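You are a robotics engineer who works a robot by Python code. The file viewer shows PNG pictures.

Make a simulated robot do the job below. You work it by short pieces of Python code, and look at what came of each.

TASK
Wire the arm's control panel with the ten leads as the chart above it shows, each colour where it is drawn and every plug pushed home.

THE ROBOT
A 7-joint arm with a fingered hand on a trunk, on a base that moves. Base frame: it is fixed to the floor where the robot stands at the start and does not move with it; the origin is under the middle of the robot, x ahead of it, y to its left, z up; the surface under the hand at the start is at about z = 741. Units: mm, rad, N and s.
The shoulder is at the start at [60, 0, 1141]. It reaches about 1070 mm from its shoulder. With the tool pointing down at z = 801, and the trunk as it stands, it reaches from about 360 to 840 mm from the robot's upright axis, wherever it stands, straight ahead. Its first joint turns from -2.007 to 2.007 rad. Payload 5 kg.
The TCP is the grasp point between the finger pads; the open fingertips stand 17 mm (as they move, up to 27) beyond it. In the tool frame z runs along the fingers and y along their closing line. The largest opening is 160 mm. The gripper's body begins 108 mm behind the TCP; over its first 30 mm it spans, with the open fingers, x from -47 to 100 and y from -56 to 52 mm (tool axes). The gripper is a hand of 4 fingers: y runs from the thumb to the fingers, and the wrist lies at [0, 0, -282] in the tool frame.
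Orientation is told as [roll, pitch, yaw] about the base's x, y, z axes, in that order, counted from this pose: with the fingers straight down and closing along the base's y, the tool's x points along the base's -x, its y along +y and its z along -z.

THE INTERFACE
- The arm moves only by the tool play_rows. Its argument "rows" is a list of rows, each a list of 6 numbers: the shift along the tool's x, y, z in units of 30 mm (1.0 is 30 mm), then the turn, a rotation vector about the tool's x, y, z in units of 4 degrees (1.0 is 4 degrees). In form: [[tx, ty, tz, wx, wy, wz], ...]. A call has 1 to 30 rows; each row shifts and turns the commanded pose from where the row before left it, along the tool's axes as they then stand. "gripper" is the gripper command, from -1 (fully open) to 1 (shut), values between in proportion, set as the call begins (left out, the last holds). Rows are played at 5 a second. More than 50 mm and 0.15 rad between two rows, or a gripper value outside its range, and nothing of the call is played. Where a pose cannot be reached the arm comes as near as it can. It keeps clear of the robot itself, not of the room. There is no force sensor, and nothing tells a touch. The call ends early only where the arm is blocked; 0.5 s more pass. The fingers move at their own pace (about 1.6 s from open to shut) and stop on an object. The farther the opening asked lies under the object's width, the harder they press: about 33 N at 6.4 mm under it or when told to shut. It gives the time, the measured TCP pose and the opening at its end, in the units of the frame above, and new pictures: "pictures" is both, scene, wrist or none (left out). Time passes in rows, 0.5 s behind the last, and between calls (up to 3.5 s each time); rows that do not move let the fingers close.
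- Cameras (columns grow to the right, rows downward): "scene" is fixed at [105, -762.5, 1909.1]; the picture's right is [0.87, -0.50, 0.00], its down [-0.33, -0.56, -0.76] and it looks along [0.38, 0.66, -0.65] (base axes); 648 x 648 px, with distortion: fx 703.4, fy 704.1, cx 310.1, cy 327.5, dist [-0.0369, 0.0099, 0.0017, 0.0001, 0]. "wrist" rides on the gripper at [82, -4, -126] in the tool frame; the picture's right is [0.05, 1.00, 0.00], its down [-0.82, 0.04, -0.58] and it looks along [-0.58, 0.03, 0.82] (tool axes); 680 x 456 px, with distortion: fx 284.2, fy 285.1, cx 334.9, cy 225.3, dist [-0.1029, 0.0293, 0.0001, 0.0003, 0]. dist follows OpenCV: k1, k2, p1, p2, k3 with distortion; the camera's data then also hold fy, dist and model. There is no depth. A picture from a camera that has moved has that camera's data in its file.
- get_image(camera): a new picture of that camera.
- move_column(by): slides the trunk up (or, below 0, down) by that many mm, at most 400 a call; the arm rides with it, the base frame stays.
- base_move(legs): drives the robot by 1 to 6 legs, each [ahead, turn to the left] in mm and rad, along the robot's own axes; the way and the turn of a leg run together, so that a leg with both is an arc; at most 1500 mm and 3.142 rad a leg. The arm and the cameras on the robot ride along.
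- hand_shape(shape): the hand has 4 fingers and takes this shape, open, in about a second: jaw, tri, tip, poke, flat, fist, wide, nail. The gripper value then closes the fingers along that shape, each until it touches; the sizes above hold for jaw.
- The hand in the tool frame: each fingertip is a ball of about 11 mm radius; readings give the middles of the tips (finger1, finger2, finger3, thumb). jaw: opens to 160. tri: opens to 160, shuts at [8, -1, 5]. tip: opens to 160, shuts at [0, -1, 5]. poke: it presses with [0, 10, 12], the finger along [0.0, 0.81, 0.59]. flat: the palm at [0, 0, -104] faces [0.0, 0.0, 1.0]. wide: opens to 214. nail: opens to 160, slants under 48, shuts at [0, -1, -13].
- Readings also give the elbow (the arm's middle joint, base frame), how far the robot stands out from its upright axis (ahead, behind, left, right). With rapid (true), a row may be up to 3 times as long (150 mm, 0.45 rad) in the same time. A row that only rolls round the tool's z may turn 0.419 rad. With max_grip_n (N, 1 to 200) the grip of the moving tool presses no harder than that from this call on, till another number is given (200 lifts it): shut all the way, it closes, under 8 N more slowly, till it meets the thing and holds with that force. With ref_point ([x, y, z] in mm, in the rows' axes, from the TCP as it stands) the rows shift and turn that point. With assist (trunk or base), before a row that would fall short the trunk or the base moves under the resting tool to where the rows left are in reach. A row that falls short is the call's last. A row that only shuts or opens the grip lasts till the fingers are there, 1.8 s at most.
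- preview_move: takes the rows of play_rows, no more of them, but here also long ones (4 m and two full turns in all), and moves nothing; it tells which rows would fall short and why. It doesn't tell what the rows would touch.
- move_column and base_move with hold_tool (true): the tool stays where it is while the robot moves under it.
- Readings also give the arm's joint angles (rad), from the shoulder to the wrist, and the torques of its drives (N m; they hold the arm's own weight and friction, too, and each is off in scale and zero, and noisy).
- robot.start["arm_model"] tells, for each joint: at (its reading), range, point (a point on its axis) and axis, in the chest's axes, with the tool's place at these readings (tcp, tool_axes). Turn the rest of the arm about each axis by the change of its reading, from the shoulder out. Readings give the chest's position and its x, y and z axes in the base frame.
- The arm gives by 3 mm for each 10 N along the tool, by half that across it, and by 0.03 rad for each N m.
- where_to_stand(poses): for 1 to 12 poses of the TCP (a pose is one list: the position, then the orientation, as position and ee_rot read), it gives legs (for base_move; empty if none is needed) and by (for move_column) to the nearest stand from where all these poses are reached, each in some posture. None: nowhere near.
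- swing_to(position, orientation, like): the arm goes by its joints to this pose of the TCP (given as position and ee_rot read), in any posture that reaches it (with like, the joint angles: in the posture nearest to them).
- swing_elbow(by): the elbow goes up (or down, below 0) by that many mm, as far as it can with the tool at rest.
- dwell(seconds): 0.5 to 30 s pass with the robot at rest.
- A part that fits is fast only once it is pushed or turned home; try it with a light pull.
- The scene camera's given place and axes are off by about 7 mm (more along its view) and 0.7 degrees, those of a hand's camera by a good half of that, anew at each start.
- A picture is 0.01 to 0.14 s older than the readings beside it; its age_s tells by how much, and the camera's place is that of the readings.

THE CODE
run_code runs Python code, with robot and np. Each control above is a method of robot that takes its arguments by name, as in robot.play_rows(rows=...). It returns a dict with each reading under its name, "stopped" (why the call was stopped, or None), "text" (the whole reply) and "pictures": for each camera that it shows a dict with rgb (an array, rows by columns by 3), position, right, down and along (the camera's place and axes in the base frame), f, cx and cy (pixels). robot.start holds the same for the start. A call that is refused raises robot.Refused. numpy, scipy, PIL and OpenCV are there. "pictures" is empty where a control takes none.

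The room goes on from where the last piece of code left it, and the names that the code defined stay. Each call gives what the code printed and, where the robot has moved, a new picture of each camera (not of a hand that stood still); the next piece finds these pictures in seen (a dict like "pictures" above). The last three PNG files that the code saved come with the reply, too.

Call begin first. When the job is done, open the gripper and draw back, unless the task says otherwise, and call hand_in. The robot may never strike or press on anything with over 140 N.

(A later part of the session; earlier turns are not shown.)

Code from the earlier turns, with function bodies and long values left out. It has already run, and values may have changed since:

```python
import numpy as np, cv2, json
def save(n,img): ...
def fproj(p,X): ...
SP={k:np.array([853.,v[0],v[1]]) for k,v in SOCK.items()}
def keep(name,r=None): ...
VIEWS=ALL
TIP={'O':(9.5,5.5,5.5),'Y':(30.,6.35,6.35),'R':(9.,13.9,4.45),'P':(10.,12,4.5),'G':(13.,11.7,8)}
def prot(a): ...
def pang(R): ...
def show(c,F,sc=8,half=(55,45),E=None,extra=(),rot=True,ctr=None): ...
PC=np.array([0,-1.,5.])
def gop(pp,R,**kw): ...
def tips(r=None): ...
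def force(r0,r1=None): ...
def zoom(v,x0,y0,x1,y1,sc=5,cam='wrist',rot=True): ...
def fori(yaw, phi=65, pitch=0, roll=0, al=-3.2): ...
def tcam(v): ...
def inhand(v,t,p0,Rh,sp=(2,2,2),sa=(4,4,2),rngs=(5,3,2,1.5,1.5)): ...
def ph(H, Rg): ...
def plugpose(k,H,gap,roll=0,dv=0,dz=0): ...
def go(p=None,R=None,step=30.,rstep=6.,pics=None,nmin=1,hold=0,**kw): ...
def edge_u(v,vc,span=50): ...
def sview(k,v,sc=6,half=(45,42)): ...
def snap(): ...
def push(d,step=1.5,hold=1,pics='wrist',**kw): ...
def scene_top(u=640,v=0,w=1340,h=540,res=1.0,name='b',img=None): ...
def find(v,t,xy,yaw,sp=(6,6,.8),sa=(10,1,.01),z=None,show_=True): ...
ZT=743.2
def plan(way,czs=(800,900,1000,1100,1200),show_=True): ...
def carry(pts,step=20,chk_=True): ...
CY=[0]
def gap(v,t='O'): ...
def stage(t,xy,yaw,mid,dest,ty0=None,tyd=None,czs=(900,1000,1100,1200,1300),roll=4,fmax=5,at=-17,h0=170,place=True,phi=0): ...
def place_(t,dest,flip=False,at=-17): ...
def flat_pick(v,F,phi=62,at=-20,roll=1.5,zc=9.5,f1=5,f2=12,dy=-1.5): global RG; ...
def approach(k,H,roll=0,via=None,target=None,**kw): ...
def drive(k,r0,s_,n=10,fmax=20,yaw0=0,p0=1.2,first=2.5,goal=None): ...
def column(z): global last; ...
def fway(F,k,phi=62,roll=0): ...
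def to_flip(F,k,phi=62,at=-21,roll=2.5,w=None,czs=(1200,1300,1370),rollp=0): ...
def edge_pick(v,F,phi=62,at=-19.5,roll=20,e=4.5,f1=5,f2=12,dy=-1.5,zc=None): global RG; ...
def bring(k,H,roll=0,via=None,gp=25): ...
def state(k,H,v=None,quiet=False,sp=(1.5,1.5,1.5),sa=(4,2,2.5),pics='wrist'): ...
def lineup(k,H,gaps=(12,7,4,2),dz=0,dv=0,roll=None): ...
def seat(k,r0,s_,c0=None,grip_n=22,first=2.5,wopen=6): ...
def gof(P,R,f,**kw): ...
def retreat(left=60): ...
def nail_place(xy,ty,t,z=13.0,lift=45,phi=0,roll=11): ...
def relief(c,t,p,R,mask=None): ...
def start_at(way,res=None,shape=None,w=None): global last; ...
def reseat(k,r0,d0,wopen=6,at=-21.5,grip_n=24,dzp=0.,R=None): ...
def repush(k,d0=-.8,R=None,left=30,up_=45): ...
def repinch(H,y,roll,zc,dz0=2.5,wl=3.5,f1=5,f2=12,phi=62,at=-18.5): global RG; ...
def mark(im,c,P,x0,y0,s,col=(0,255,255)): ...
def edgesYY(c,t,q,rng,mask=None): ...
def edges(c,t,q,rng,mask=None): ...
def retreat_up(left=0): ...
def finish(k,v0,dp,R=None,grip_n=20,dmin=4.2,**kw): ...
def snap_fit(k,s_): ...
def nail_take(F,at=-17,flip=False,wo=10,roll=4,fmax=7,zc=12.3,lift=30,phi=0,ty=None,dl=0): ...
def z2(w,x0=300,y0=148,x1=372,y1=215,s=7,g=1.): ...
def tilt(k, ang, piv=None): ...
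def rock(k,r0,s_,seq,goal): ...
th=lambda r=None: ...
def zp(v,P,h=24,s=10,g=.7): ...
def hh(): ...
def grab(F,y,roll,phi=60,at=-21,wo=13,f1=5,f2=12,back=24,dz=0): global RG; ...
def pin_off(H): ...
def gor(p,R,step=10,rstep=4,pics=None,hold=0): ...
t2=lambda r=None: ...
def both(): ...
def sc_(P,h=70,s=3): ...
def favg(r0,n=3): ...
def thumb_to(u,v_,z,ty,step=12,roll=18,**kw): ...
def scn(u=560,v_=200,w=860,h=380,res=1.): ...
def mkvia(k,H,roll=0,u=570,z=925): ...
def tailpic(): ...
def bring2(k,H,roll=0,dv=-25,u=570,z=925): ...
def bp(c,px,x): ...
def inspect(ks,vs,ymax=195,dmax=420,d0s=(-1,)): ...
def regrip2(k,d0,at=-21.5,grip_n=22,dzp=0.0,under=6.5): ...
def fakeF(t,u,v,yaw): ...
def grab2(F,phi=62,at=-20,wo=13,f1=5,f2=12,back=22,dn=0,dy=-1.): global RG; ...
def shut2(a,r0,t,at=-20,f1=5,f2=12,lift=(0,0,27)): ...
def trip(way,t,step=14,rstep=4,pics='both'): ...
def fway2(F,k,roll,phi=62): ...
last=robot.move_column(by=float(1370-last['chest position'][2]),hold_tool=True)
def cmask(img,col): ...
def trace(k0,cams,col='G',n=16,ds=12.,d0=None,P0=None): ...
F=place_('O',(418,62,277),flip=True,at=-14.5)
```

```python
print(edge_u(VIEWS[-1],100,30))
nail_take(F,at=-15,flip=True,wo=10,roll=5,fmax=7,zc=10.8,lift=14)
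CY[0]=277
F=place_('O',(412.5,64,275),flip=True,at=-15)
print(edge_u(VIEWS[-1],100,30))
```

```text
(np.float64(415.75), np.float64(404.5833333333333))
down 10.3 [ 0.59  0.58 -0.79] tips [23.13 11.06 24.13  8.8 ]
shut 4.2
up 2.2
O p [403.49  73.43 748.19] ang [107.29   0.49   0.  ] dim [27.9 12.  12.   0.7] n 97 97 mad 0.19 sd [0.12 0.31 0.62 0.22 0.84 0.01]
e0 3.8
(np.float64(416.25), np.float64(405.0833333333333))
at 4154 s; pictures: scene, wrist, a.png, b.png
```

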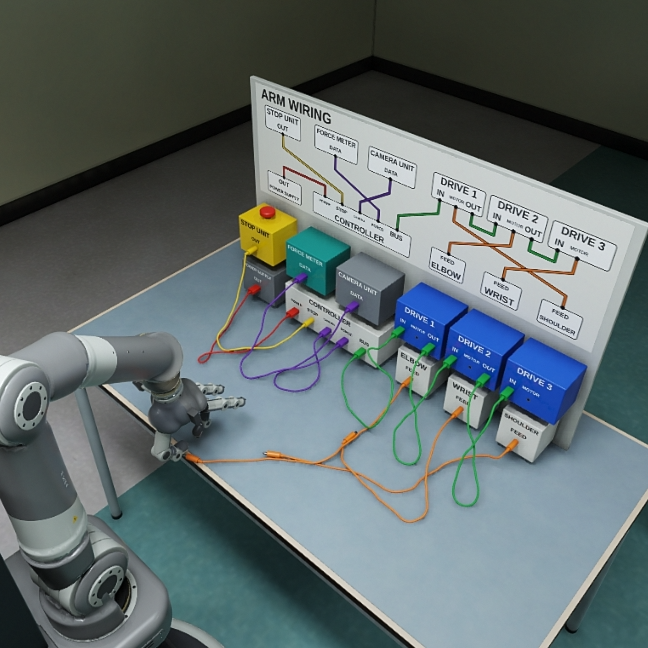

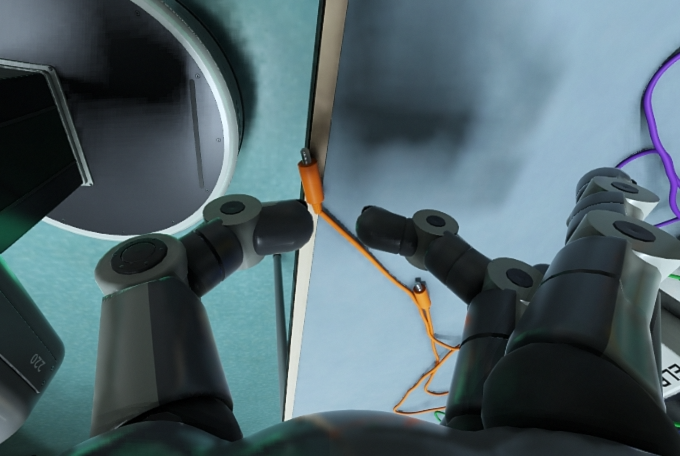

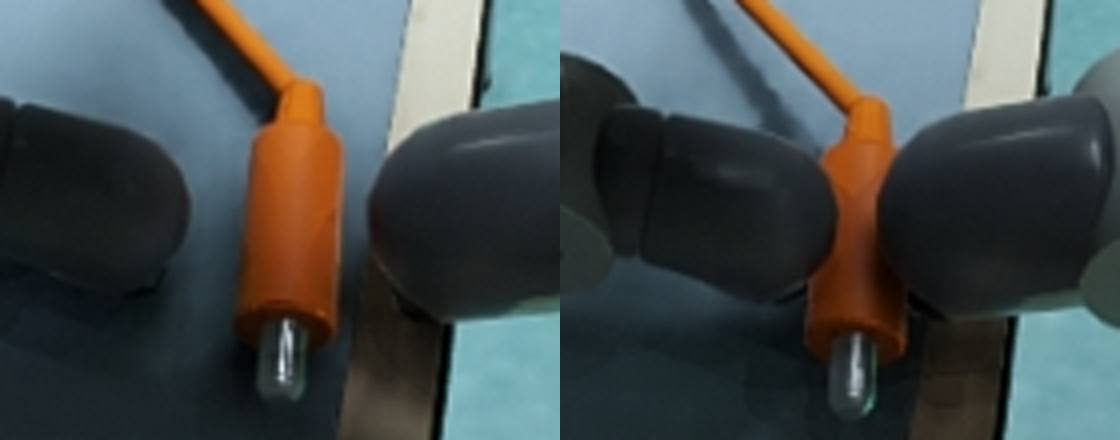

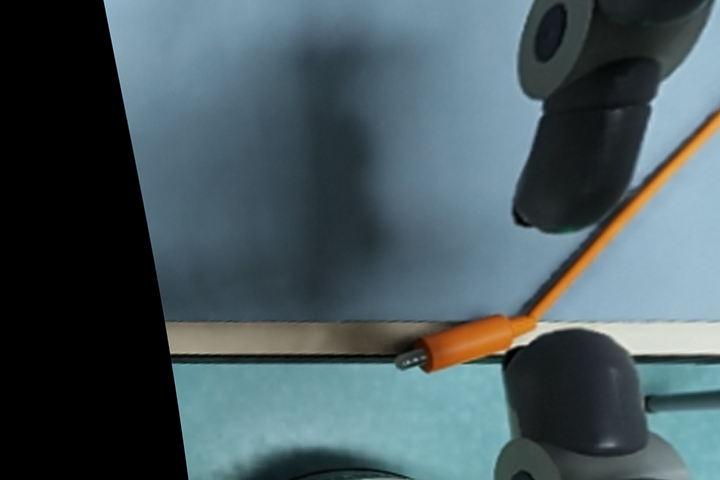

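```python
k='D2M'
way=fway2(F,k,-70);res=plan(way,(1370,))
start_at(way,res,'tip',30)
y=pang(F['R'])[0];c=F['p']-21*F['R'][:,0]
gop(np.r_[c[:2],ZT+45],fori(y,62,roll=-8),pics='both',hold=2);v=keep('pre')
F=find(v,'O',F['p'],y);print(edge_u(v,F['p'][1]+25,30))
save('a',show(v['cam'],F,6,E=F['E'][0],rot=False))
```

```text
plan cz 1370 margin 0.39 q6min 1.28 [ 0.33  1.35  0.    1.93 -1.55 -1.28  1.37] [ 0.13  1.62 -0.    1.24  0.77 -1.42  0.62]
plan cz 1370 margin -0.40 q6min 1.28 [ 0.33  1.35  0.    1.93  0.88  1.28 -2.49] [ 0.13  1.62  0.    1.24  3.1   1.42 -3.34]
swing [0.339, 1.351, 0.01, 1.929, -1.566, -1.267, 1.365] chest 1368.7
O p [404.51  72.01 747.42] ang [107.38  -0.06  -0.  ] dim [27.9 12.  12.   0.7] n 105 103 mad 0.24 sd [0.09 0.36 0.58 0.28 0.95 0.01]
(np.float64(417.5833333333333), np.float64(406.4166666666667))
at 4172 s; pictures: scene, wrist, a.png
```

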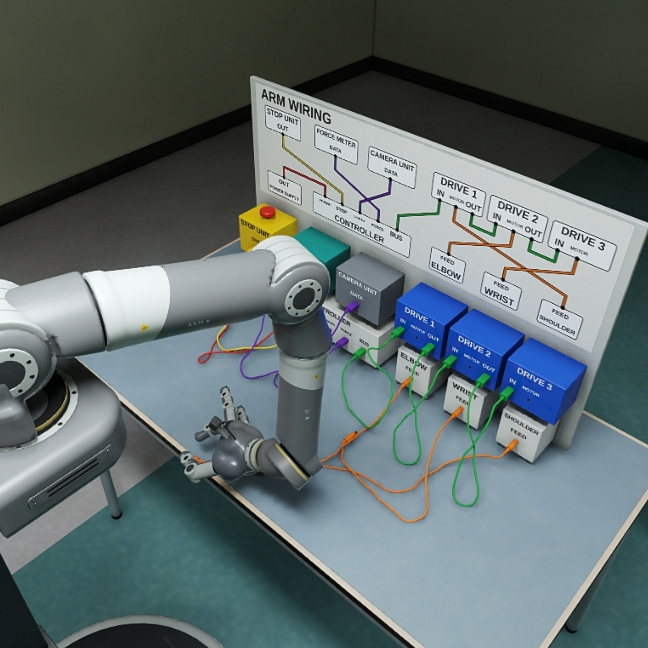

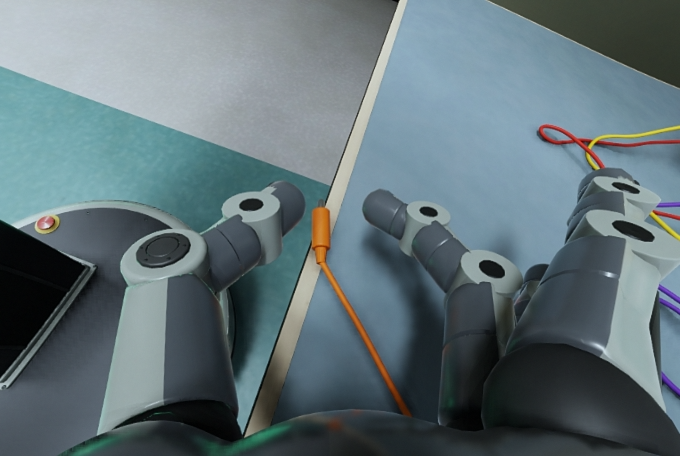

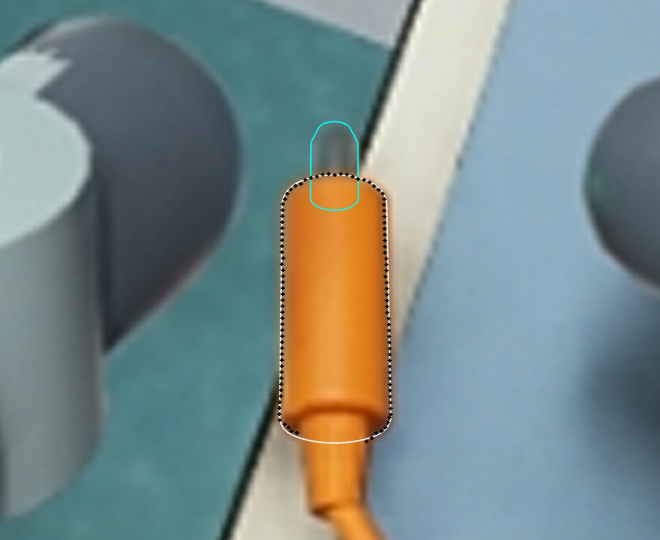

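```python
H=edge_pick(v,F,roll=20,e=6,at=-22)
print(pin_off(H))
```

```text
edge 406.4 e0 4.7 shift 0.0
down 3.4/5.2 [-0.67 -0.29  1.18] [83.08 10.85 33.17 -4.41] off [0.77 0.3 ]
shut 10.4 6.3 [0.09 0.57 5.03] gap 12.0
up 9.8 gap 9.3
in hand: front [21.37  2.8  -2.4 ] ang [ 0.98  0.18 -0.  ] n 56 56 mad 0.16 sd [0.59 0.29 0.61 0.74 1.64 0.1 ]
[(-0.0, 56), (-0.0, 55)]
[ 0.    2.43 -2.47]
at 4188 s; pictures: scene, wrist, a.png
```

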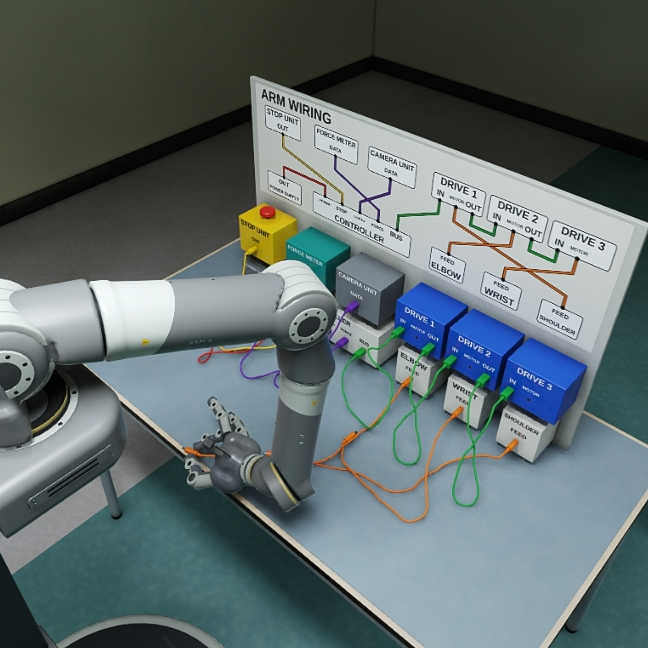

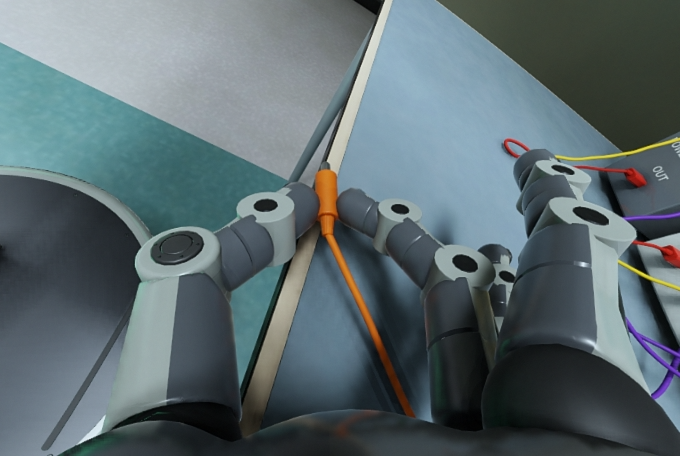

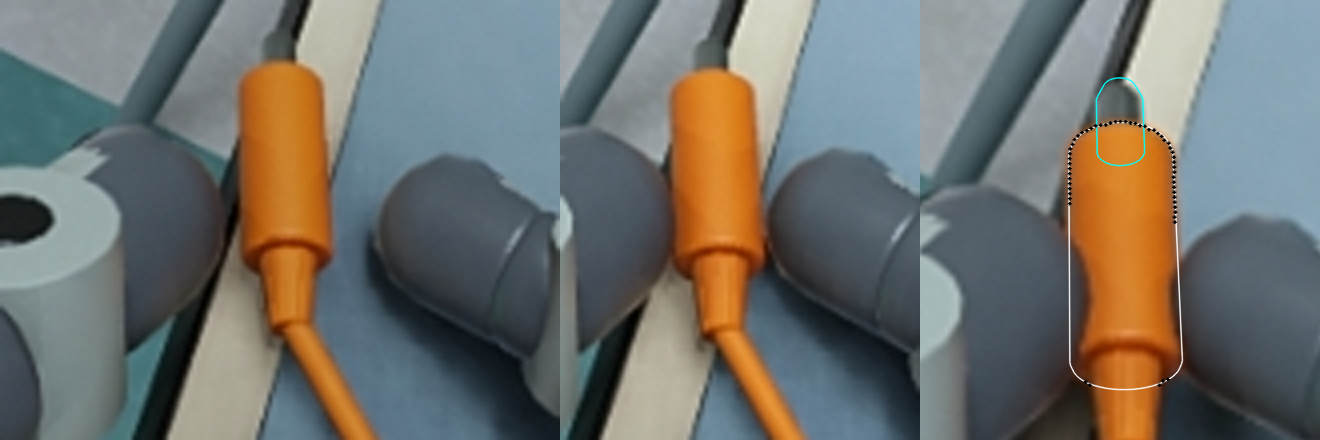

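```python
RG=fori(0,62);H['R']=RG.T@prot(np.r_[pang(RG@H['R'])[:2],0])
for i in range(3):
    push(0,hold=8,pics='wrist');w=VIEWS[-1];H=inhand(w,'O',H['p'],H['R'],sp=(2,2,1.5),sa=(4,3,.1),rngs=(4,3,2,1.5,1.5));ph(H,RG);print('gap %.1f'%gap(w,'O'),pin_off(H),last['opening'])
```

```text
in hand: front [21.53  3.44 -1.5 ] ang [ 0.92  0.98 -0.  ] n 56 54 mad 0.14 sd [0.64 0.08 0.69 0.22 2.19 0.1 ]
gap 9.3 [-0.    3.09 -1.87] 9.8
in hand: front [21.61  3.47 -1.6 ] ang [ 0.95  0.88 -0.  ] n 55 54 mad 0.19 sd [0.64 0.09 0.69 0.22 2.17 0.1 ]
gap 9.4 [ 0.    3.11 -1.93] 9.8
in hand: front [21.55  3.53 -1.78] ang [ 2.35  0.54 -0.02] n 66 66 mad 0.11 sd [0.58 0.07 0.62 0.23 1.96 0.1 ]
gap 9.3 [ 0.    2.64 -1.98] 10.2
at 4193 s; pictures: scene, wrist
```

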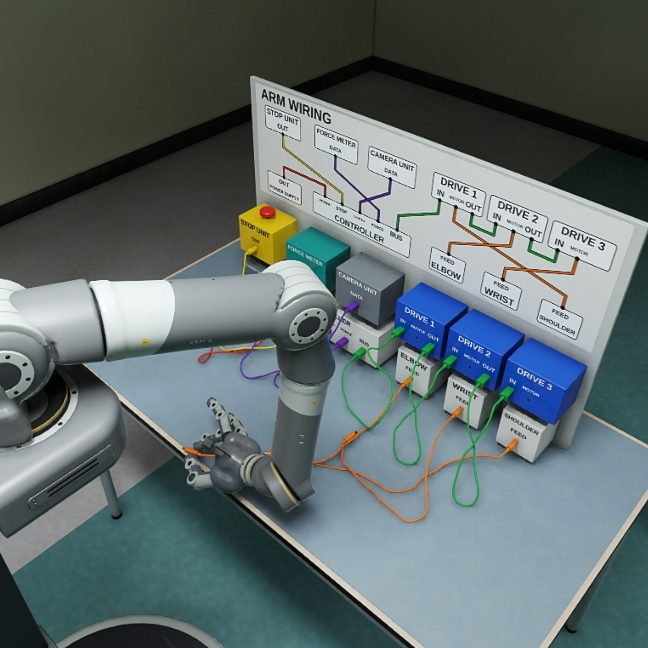

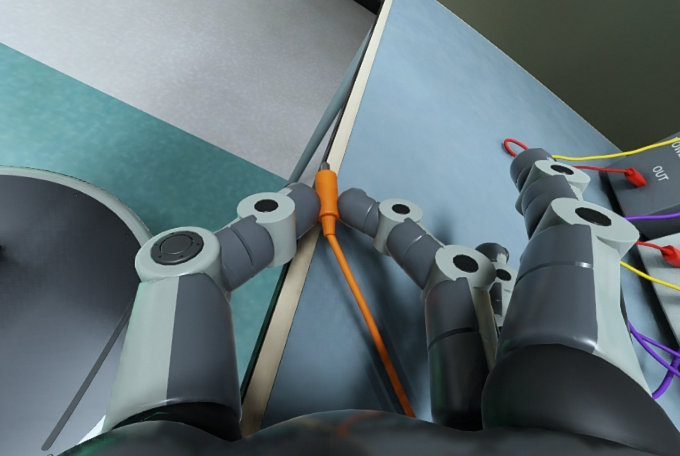

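```python
trip([([430,45,ZT+90],fori(105,62,0,-20)),([460,-100,ZT+150],fori(85,62,0,-20)),([500,-250,ZT+175],fori(50,62,0,-20)),([560,-320,ZT+185],fori(15,62,0,-25))],'O',step=13)
```

```text
margin 0.47 q6 1.28 [ 0.81  1.3   0.    2.1  -0.27 -1.6   1.35]
gap 9.3 gap 9.3 gap 9.4 gap 9.7
at 4203 s; pictures: scene, wrist, a.png
```

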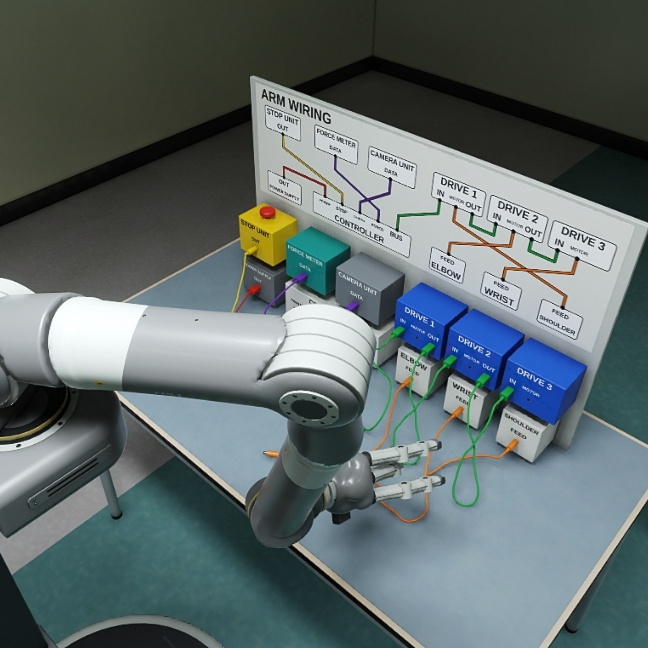

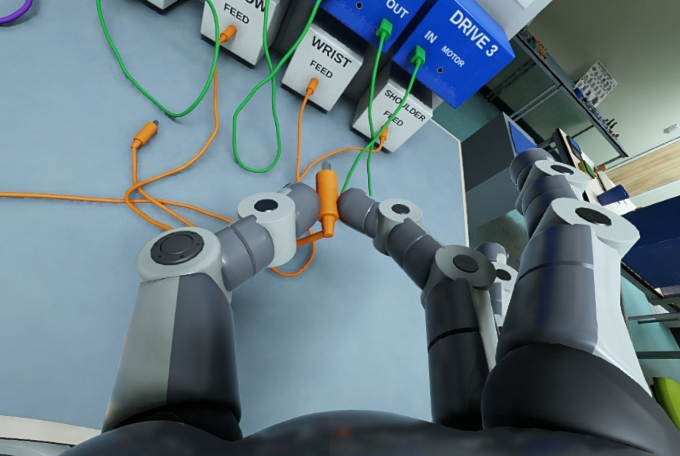

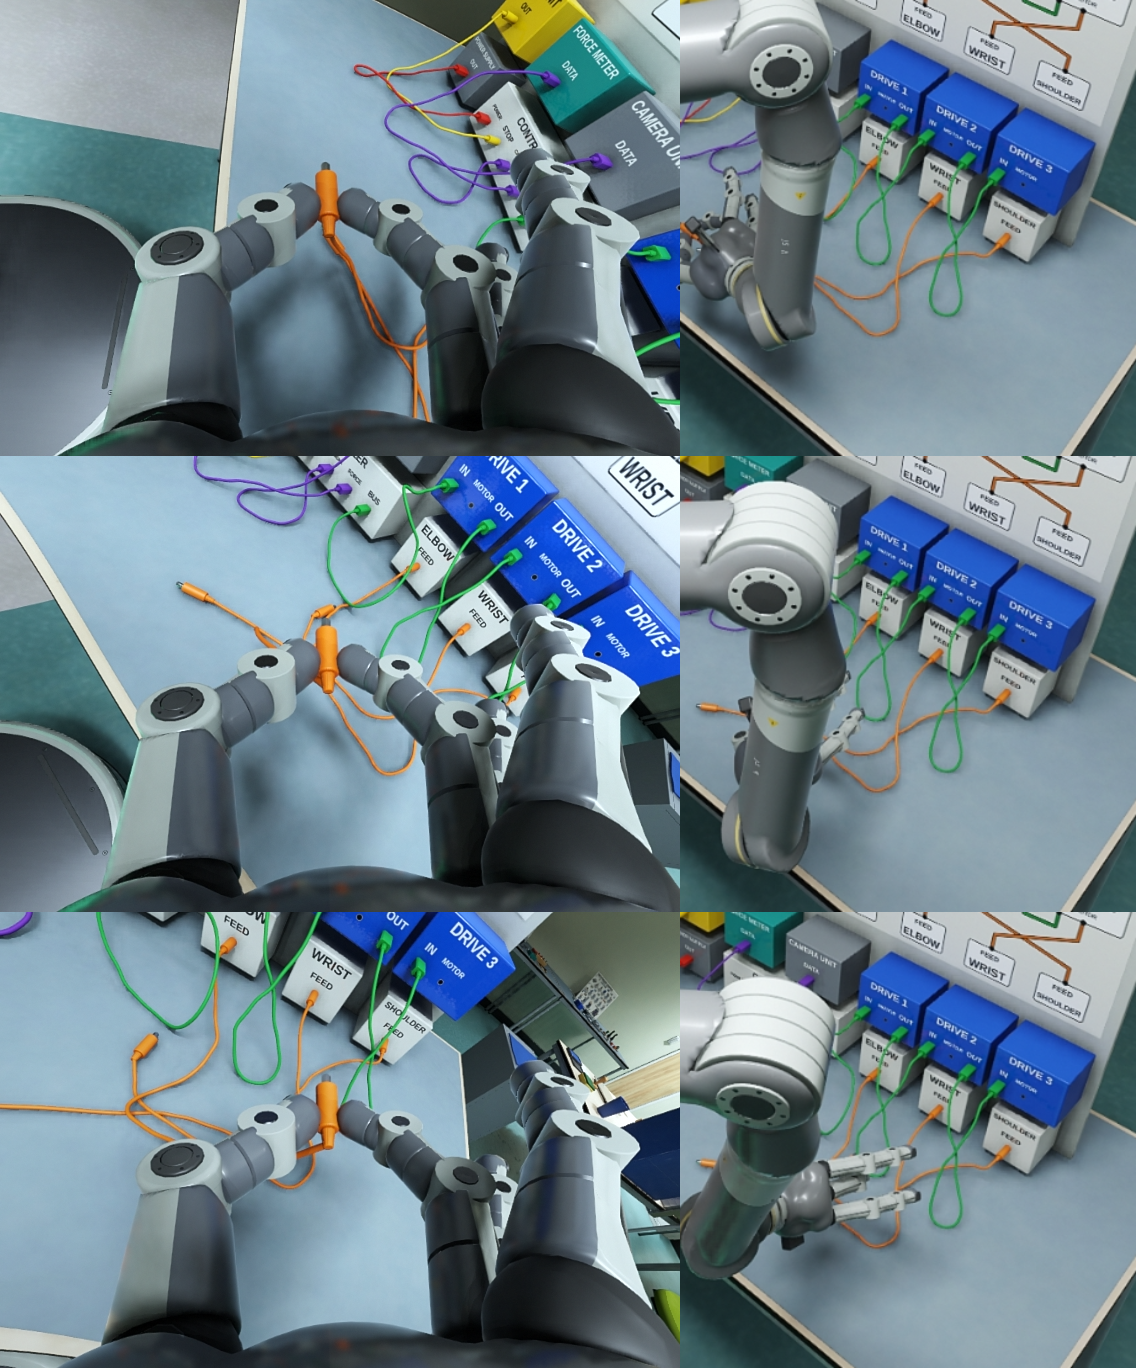

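```python
def depth(v,H,k):
    # where the body's front lies along the socket's axis (0 = flush), assuming it is on the axis
    P=v['lp']+v['lR']@H['p'];o=v['cam']['position'];d=P-o;w=(SP[k]-o)[1:]
    return (o+d*(w@w)/(d[1:]@w))[0]-SP[k][0]
S=SP[k]
trip([([640,-315,ZT+185],fori(0,62,0,-50)),(S+[-165,-18,12],fori(0,62,0,-70))],'O',step=12)
w=snap();H=inhand(w,'O',H['p'],H['R'],sp=(2,2,1.5),sa=(6,5,.1),rngs=(5,3,2,1.5,1.5));ph(H,RG)
p1,R1=plugpose(k,H,45,-70,dv=-15)
go(p1+[-35,0,4],R1,step=10,rstep=3);go(p1,R1,step=7,hold=1,pics='both');w=keep('m')
v,H1,tip,Rw=state(k,H,w);print(gap(w,'O'),last['joint angles'])
```

```text
margin 0.47 q6 1.60 [ 0.23  1.52 -0.    1.72  0.85 -1.89  0.94]
gap 8.3 gap 8.5 in hand: front [20.4   3.79 -0.21] ang [ 1.26 -2.71 -0.01] n 60 60 mad 0.16 sd [0.74 0.1  0.77 0.25 2.18 0.1 ]
tip [-45.41 -12.46   0.09] ang [ -0.88   0.23 -69.61] | hand [19.91  3.61  0.37] [ 0.72 -3.32 -0.01] inl 59 4 marks 8
8.94960090390705 [0.635, 1.7, 0.492, 1.429, 0.293, -1.651, 0.349]
at 4210 s; pictures: scene, wrist, a.png
```

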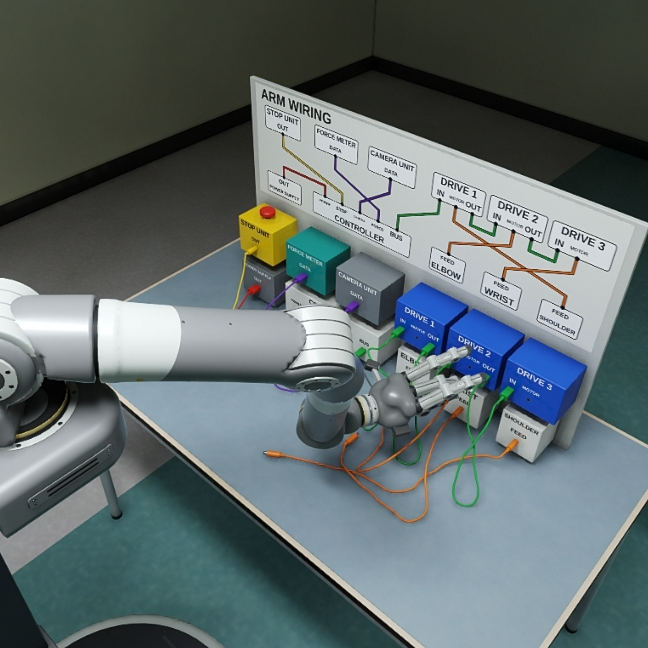

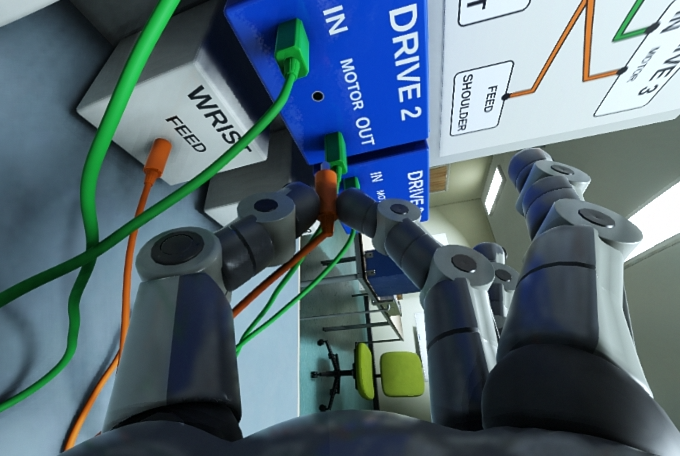

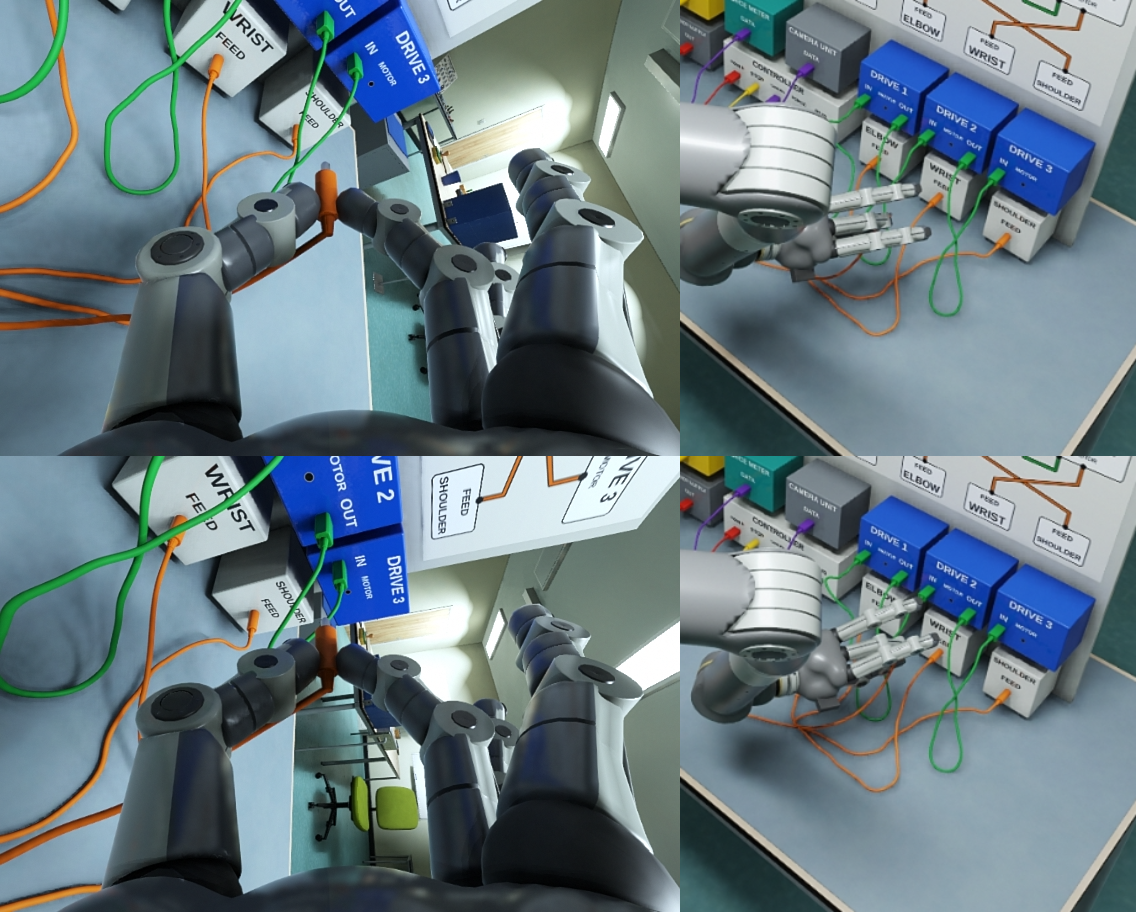

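```python
ws=[w_ for w_ in VIEWS[-14:] if 'wrist' in w_]
sel=[ws[0],ws[3],ws[6],ws[8],ws[-1]]
ims=[]
for w_ in ws:
    h=inhand(w_,'O',RG.T@np.array([21,3.5,-1.])+PC,RG.T@prot([1,-1,0]),sp=(3,3,3),sa=(6,6,.1),rngs=(5,3,2,1.5,1.5))
    print(w_['name'],np.round(RG@(h['p']-PC),1),np.round(pang(RG@h['R']),1),h['inl'],np.round(fproj(tcam(w_),np.array([h['p'],h['p']-27.9*h['R'][:,0]])).ravel(),1),'gap %.1f'%gap(w_,'O'),w_['r']['opening'])
save('a',np.hstack([zoom(w_,305,155,350,245,6,rot=False) for w_ in sel]))
```

```text
s [23.2  1.2  0. ] [1.3 1.4 0. ] 118 [329.7 171.  331.5 214.2] gap 11.9 21.1
s [22.9  2.3 -1.4] [1.5 1.1 0. ] 90 [327.6 172.9 329.4 215.8] gap 12.0 10.4
x [21.6  3.5 -1.6] [ 1.   1.3 -0. ] 55 [325.6 174.8 326.8 218.1] gap 9.3 9.8
s [21.4  3.5 -1.4] [ 0.9  0.  -0. ] 54 [325.7 174.9 326.8 217.8] gap 9.3 9.8
s [21.4  3.5 -1.5] [ 0.9  0.  -0. ] 56 [325.6 174.9 326.8 217.8] gap 9.4 9.8
s [21.3  3.6 -1.4] [2.4 0.3 0. ] 66 [325.5 175.1 328.  218.1] gap 9.3 10.2
m [21.3  3.5 -1.4] [2.3 0.6 0. ] 66 [325.5 175.1 327.9 218.2] gap 9.3 10.2
m [21.2  3.5 -1.5] [ 2.3 -0.4  0. ] 66 [325.6 175.3 328.  218. ] gap 9.3 10.2
m [21.3  3.3 -1.5] [ 1. -1. -0.] 53 [325.9 175.2 327.2 217.6] gap 9.4 10.1
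m [22.5  2.9 -2.6] [ 0.8  2.7 -0. ] 58 [326.5 174.7 327.5 218.2] gap 9.7 10.1
m [19.7  3.8  0.3] [ 1.5 -3.7  0. ] 59 [325.2 175.4 327.2 217.3] gap 8.3 9.1
m [19.3  3.8  1. ] [ 1.3 -5.1  0. ] 58 [325.2 175.5 327.  216.9] gap 8.5 9.1
s [19.2  3.8  1. ] [ 1.1 -5.4  0. ] 59 [325.2 175.5 326.8 216.7] gap 8.7 9.1
m [19.1  3.7  1.3] [ 0.7 -4.8 -0. ] 59 [325.5 175.4 326.8 216.9] gap 8.9 9.1
at 4210 s; pictures: a.png
```

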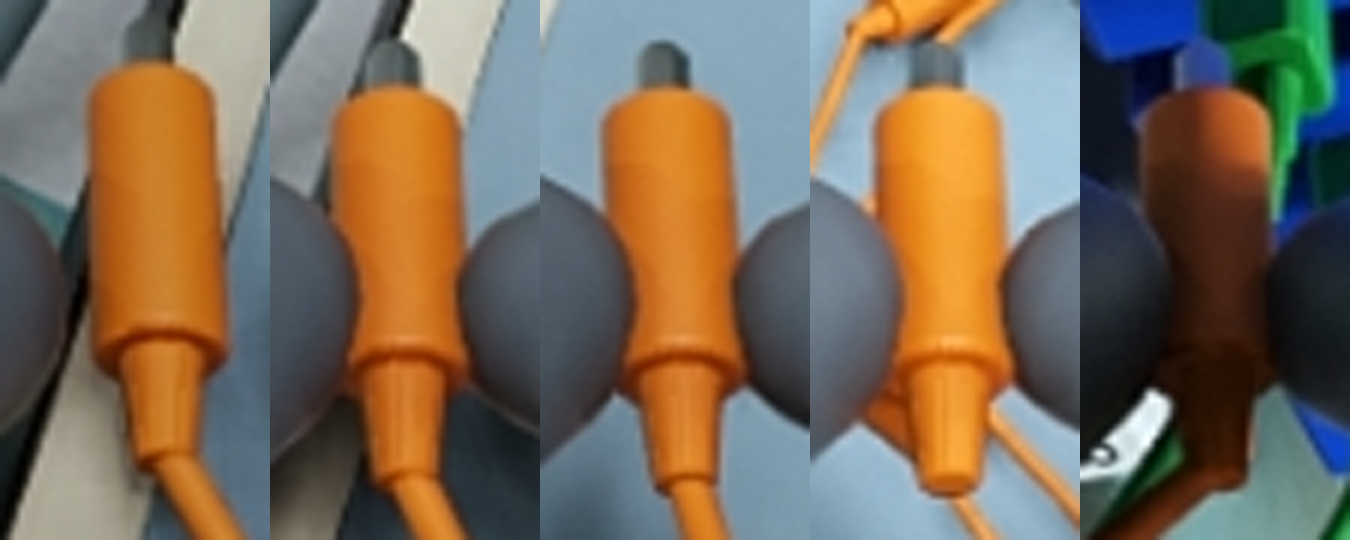

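```python
HFIX=[None]
inhand0=inhand if 'inhand0' not in globals() else inhand0
def inhand(v,t,p0,Rh,**kw):
    h=inhand0(v,t,p0,Rh,**kw)
    if HFIX[0] is not None:
        o=tcam(v)['position'];d=h['p']-o;h=dict(h);h['p']=o+d*np.linalg.norm(HFIX[0]['p']-o)/np.linalg.norm(d)
        a=pang(RG@h['R']);h['R']=RG.T@prot([a[0],pang(RG@HFIX[0]['R'])[1],0])
    return h
HFIX[0]=dict(p=RG.T@np.array([21.4,3.5,-1.5])+PC,R=RG.T@prot([1.3,.3,0]))
H=inhand(VIEWS[-1],'O',HFIX[0]['p'],HFIX[0]['R'],sp=(1.5,1.5,1.5),sa=(4,2,.1),rngs=(3,2,1.5,1.5));ph(H,RG)
r00=last
p1,R1=plugpose(k,H,24,-70,dv=-13);go(p1,R1,step=5,rstep=1.5,hold=1,pics='wrist');w1=keep('m');v,H1,tip,Rw=state(k,H,w1)
p1,R1=plugpose(k,H,20,-70,dv=0);go(p1,R1,step=4,rstep=1.5,hold=1,pics='both');w2=keep('m');v,H1,tip,Rw=state(k,H,w2)
print(force(r00));save('a',w1['wrist']['rgb']);save('b',sview(k,v,6,(60,60)))
```

```text
in hand: front [21.55  3.46 -1.39] ang [0.77 0.3  0.  ] n 58 57 mad 0.19 sd [0.57 0.09 0.65 0.22 1.64 0.1 ]
tip [-23.36 -10.84  -0.3 ] ang [  0.38  -0.52 -69.71] | hand [21.55  3.62 -1.4 ] [ 1.47  0.3  -0.  ] inl 59 4 marks 11
tip [-19.86   1.77   0.35] ang [  0.16   0.15 -69.78] | hand [21.56  3.57 -1.38] [ 0.73  0.3  -0.  ] inl 61 4 marks 8
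[-2.62  0.08  0.79]
at 4213 s; pictures: scene, wrist, a.png, b.png
```

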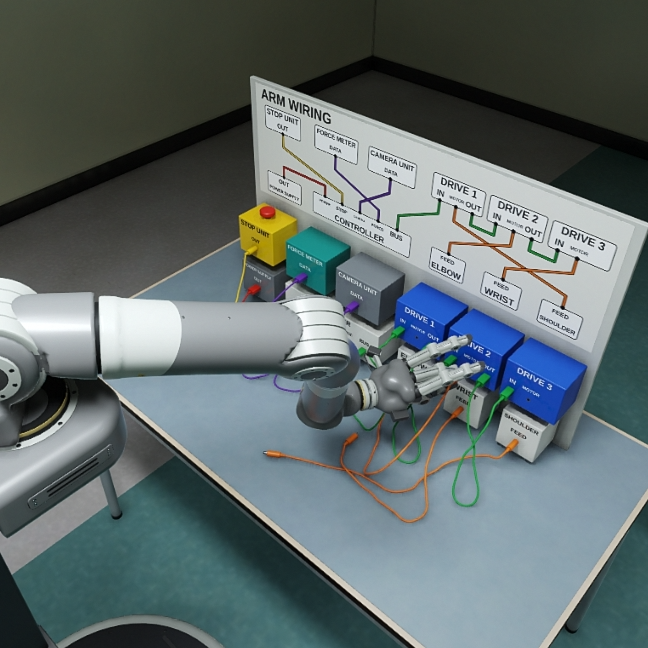

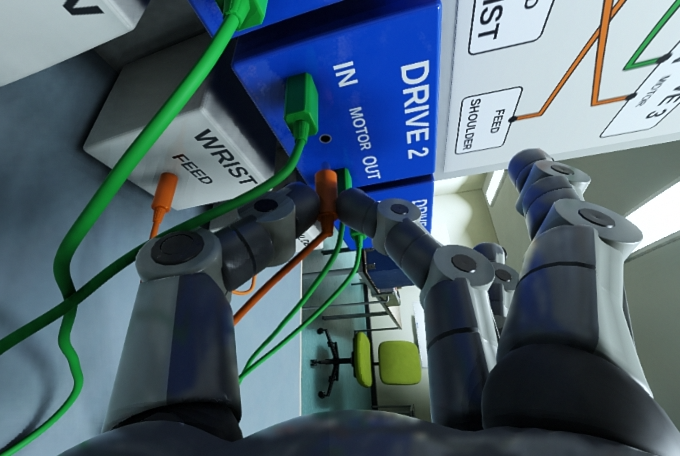

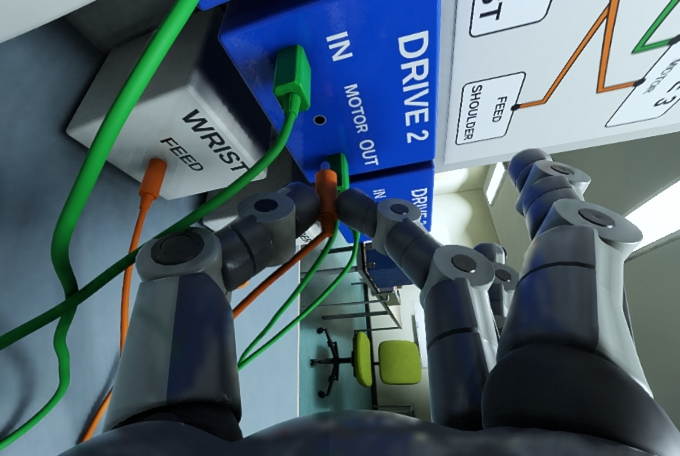

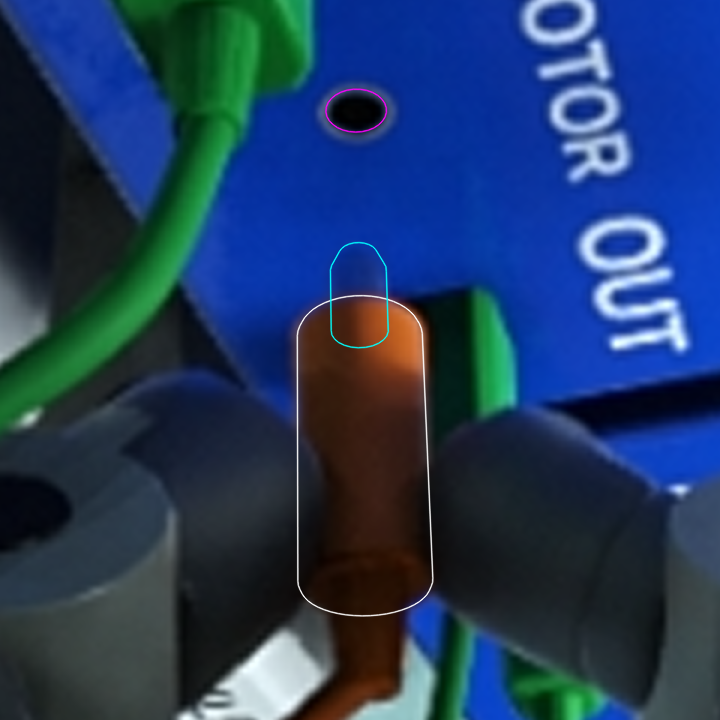

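```python
v0,H1,tip,Rw=lineup(k,H1,dv=.3)
print('gap %.1f'%gap(v0,'O'),force(r00),tips()-SP[k])
```

```text
tip [-19.74   1.91   0.23] ang [  0.17   0.15 -69.76] | hand [21.58  3.54 -1.37] [ 0.73  0.3  -0.  ] inl 60 4 marks 8
tip [-4.03  0.03 -0.33] ang [  0.13  -0.18 -69.8 ] | hand [21.51  3.57 -1.42] [ 0.33  0.3  -0.  ] inl 56 4 marks 7
tip [-1.9   0.6   0.39] ang [  0.3   -0.61 -69.79] | hand [21.49  3.59 -1.44] [0.77 0.3  0.  ] inl 56 4 marks 7
gap 0.0 [-2.57  0.58 -0.3 ] [[-25.02  -4.9  105.55]
 [-31.43  -2.31  14.33]
 [-52.83 -54.55  87.48]
 [-32.06   7.31 -13.73]]
at 4217 s; pictures: scene, wrist, a.png
```

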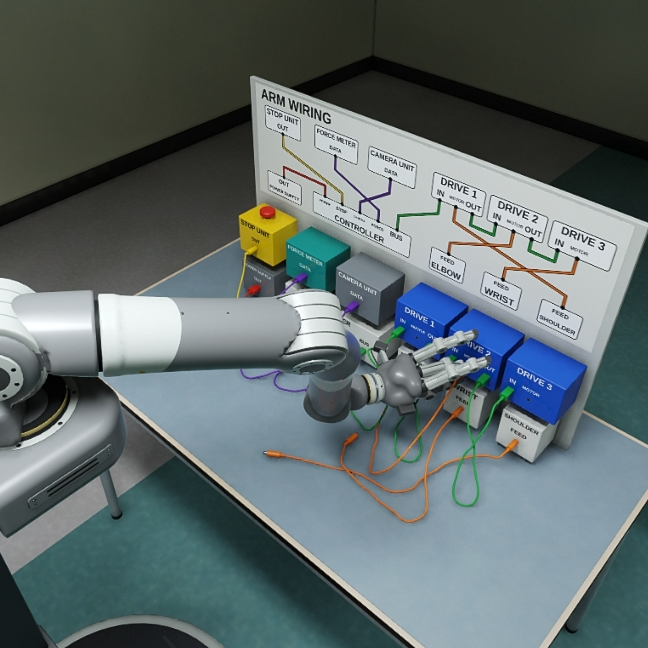

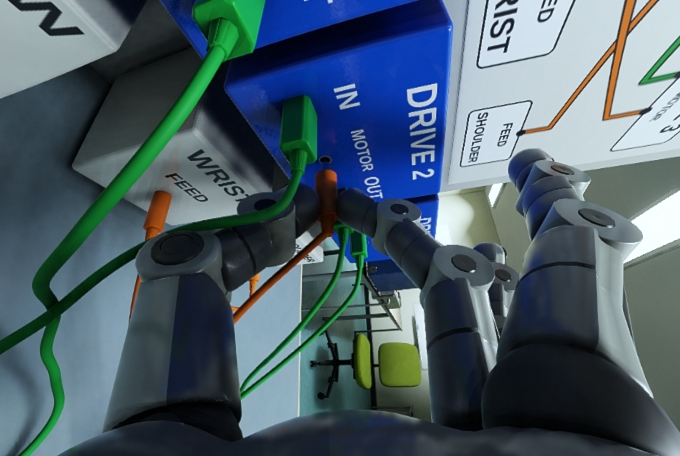

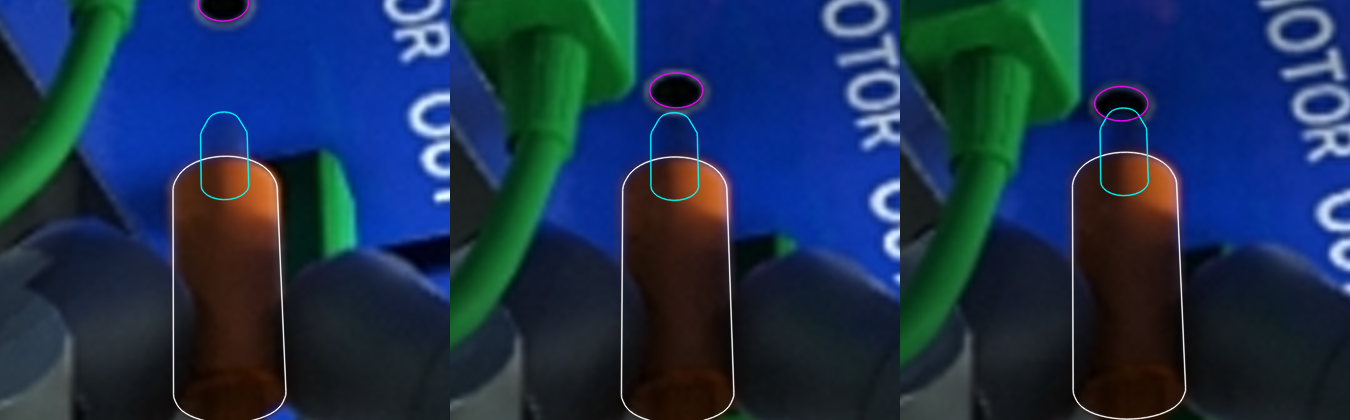

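```python
def feedr(k,H,tip,target=5.0,fmax=8.,n=10,stepx=1.8,dv=.3,dz=0):
    r0=last;ims=[];d=np.array([min(stepx,max(.5,-tip[0]-.3)),-(tip[1]-dv)*.5,-(tip[2]-dz)*.7]);log=[]
    for i in range(n):
        v=push(d,hold=0);f=force(r0);v,H1,tip,Rw=state(k,H,v,quiet=True,sp=(2,1.5,1.5));ims.append(sview(k,v,5,(40,42)))
        dp=depth(v,H1,k)+TIP[H['t']][0];a=pang(Rw);log.append(np.r_[f,dp,tip,a[:2],last['opening'],H1['inl'],v['ln']])
        d=np.array([stepx,np.clip(-.4*(tip[1]-dv),-.4,.4) if (dp<1.5 and f[0]>-2) else 0,np.clip(.4*a[1],-.8,.8) if (dp>1.8 and f[0]<-2) else (np.clip(-.5*(tip[2]-dz),-.5,.5) if dp<1.5 else 0)])
        if f[0]<-fmax or dp>target or H1['inl']<25: break
    print('F(3), depth, tip(3), yaw, pitch, open, inl, marks');print(np.round(log,1))
    save('b',np.hstack([ims[0],ims[len(ims)//2],ims[-1]]))
    return dp,-f[0]
dp,f0=feedr(k,H1,tip)
```

```text
F(3), depth, tip(3), yaw, pitch, open, inl, marks
[[-1.5  0.4  1.1 -0.2 -0.5  0.4  0.2  0.3 -0.6  9.1 56.   7. ]
 [-0.4  0.1 -0.1  1.   0.9  0.1  0.2  0.   0.2  9.1 56.   7. ]
 [-3.6  0.5  1.1  2.3  2.3 -0.2  0.2 -0.5  1.4  9.2 56.   7. ]
 [-3.2 -0.2 -0.7  3.4  3.5 -0.1  0.1  0.1 -0.3  9.5 52.   7. ]
 [-3.6  0.2 -0.5  4.3  4.3 -0.2  0.3 -0.4  1.2  9.5 31.   6. ]
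 [-6.7  0.1 -0.   4.7  4.9 -0.3  0.2 -0.   0.   9.6 46.   6. ]
 [-8.6  0.2  0.1  5.9  6.1 -0.4  0.4 -0.  -0.2  9.8 38.   6. ]]
at 4222 s; pictures: scene, wrist, b.png
```

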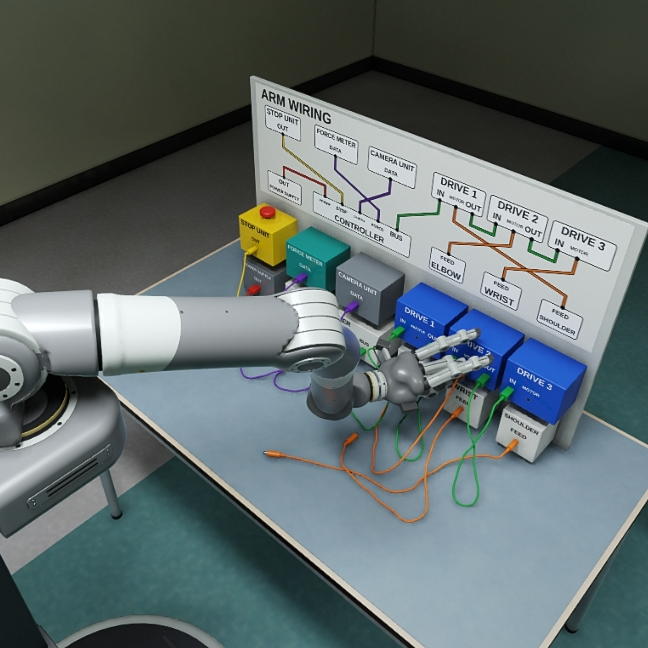

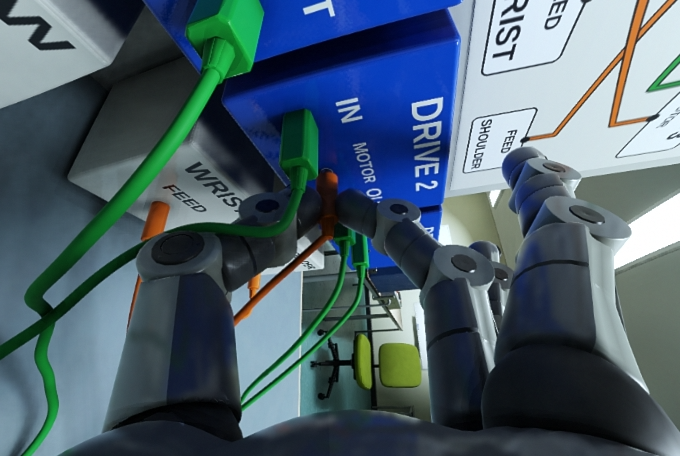

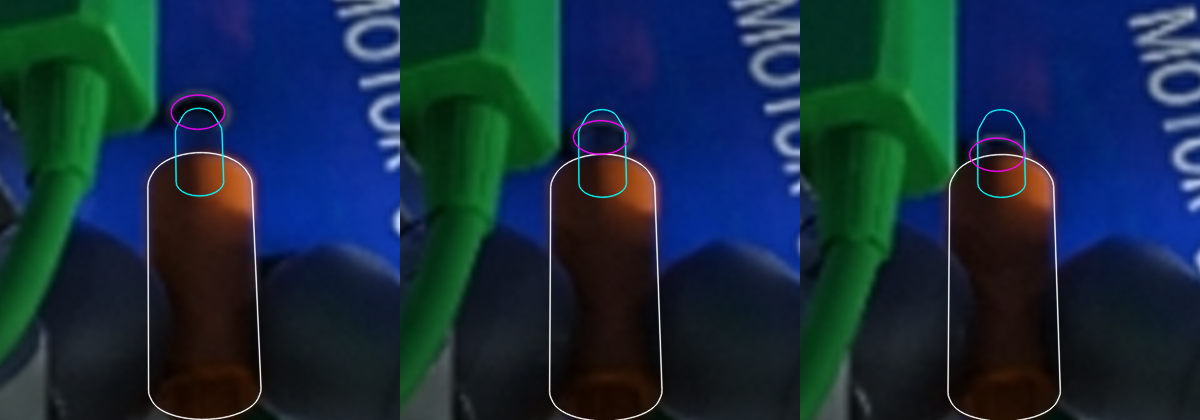

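```python
def driver(k,H,r0,n=10,fmax=19,stepx=2.):
    log=[];ims=[];t=H['t'];d=np.array([stepx,0,0]);hist=[]
    for i in range(n):
        v=push(d,step=2.5,hold=1);f=force(r0);v,H1,tip,Rw=state(k,H,v,quiet=True,sp=(2.5,1.5,1.5));ims.append(sview(k,v,5,(40,42)))
        s_=depth(v,H1,k);a=pang(Rw);pw=v['lp']+v['lR']@PC-SP[k];log.append(np.r_[f,s_,tip[1:],a[:2],pw,H1['inl'],v['ln']]);hist.append(s_)
        if H1['inl']>=25: H=H1
        d=np.array([stepx if -f[0]<fmax else 0,0,np.clip(.3*a[1],-.6,.6)])
        if -f[0]>fmax or H1['inl']<15 or pw[0]>-16.5: break
    print('F(3), seat, tip yz, yaw, pitch, pinch(3), inl, marks');print(np.round(log,1))
    save('b',np.hstack([ims[0],ims[len(ims)//2],ims[-1]]))
    return v,H,s_
r0=v0['r'];c0=v0['cmd'][0]
push(0,hold=2,pics=None,gripper=1.,max_grip_n=20)
v,H2,s_=driver(k,VIEWS[-1]['H'],r0)
```

```text
F(3), seat, tip yz, yaw, pitch, pinch(3), inl, marks
[[ -9.5   0.8   1.2  -2.   -0.5   0.2   0.1  -0.2 -22.1   0.7   3.6  34.    6. ]
 [ -8.7   0.8   0.7  -0.5  -0.6   0.2   0.1  -0.3 -20.4   0.6   3.6  33.    6. ]
 [-12.1   0.9   1.9   0.1  -0.9  -0.   -0.1  -0.1 -19.5   0.5   3.2  34.    6. ]
 [-12.3   0.5   1.   -0.   -1.2  -0.   -0.1  -0.1 -19.3   0.4   3.1  32.    6. ]
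 [-16.    0.1   1.5   0.   -1.4  -0.1  -0.2  -0.  -18.9   0.4   2.9  31.    6. ]
 [-18.9   0.    1.9   0.   -1.7  -0.2  -0.2  -0.1 -18.5   0.4   2.7  32.    6. ]
 [-23.7   0.7   4.    0.1  -2.   -0.4  -0.2  -0.3 -17.7   0.4   2.5  34.    6. ]]
at 4227 s; pictures: scene, wrist, b.png
```

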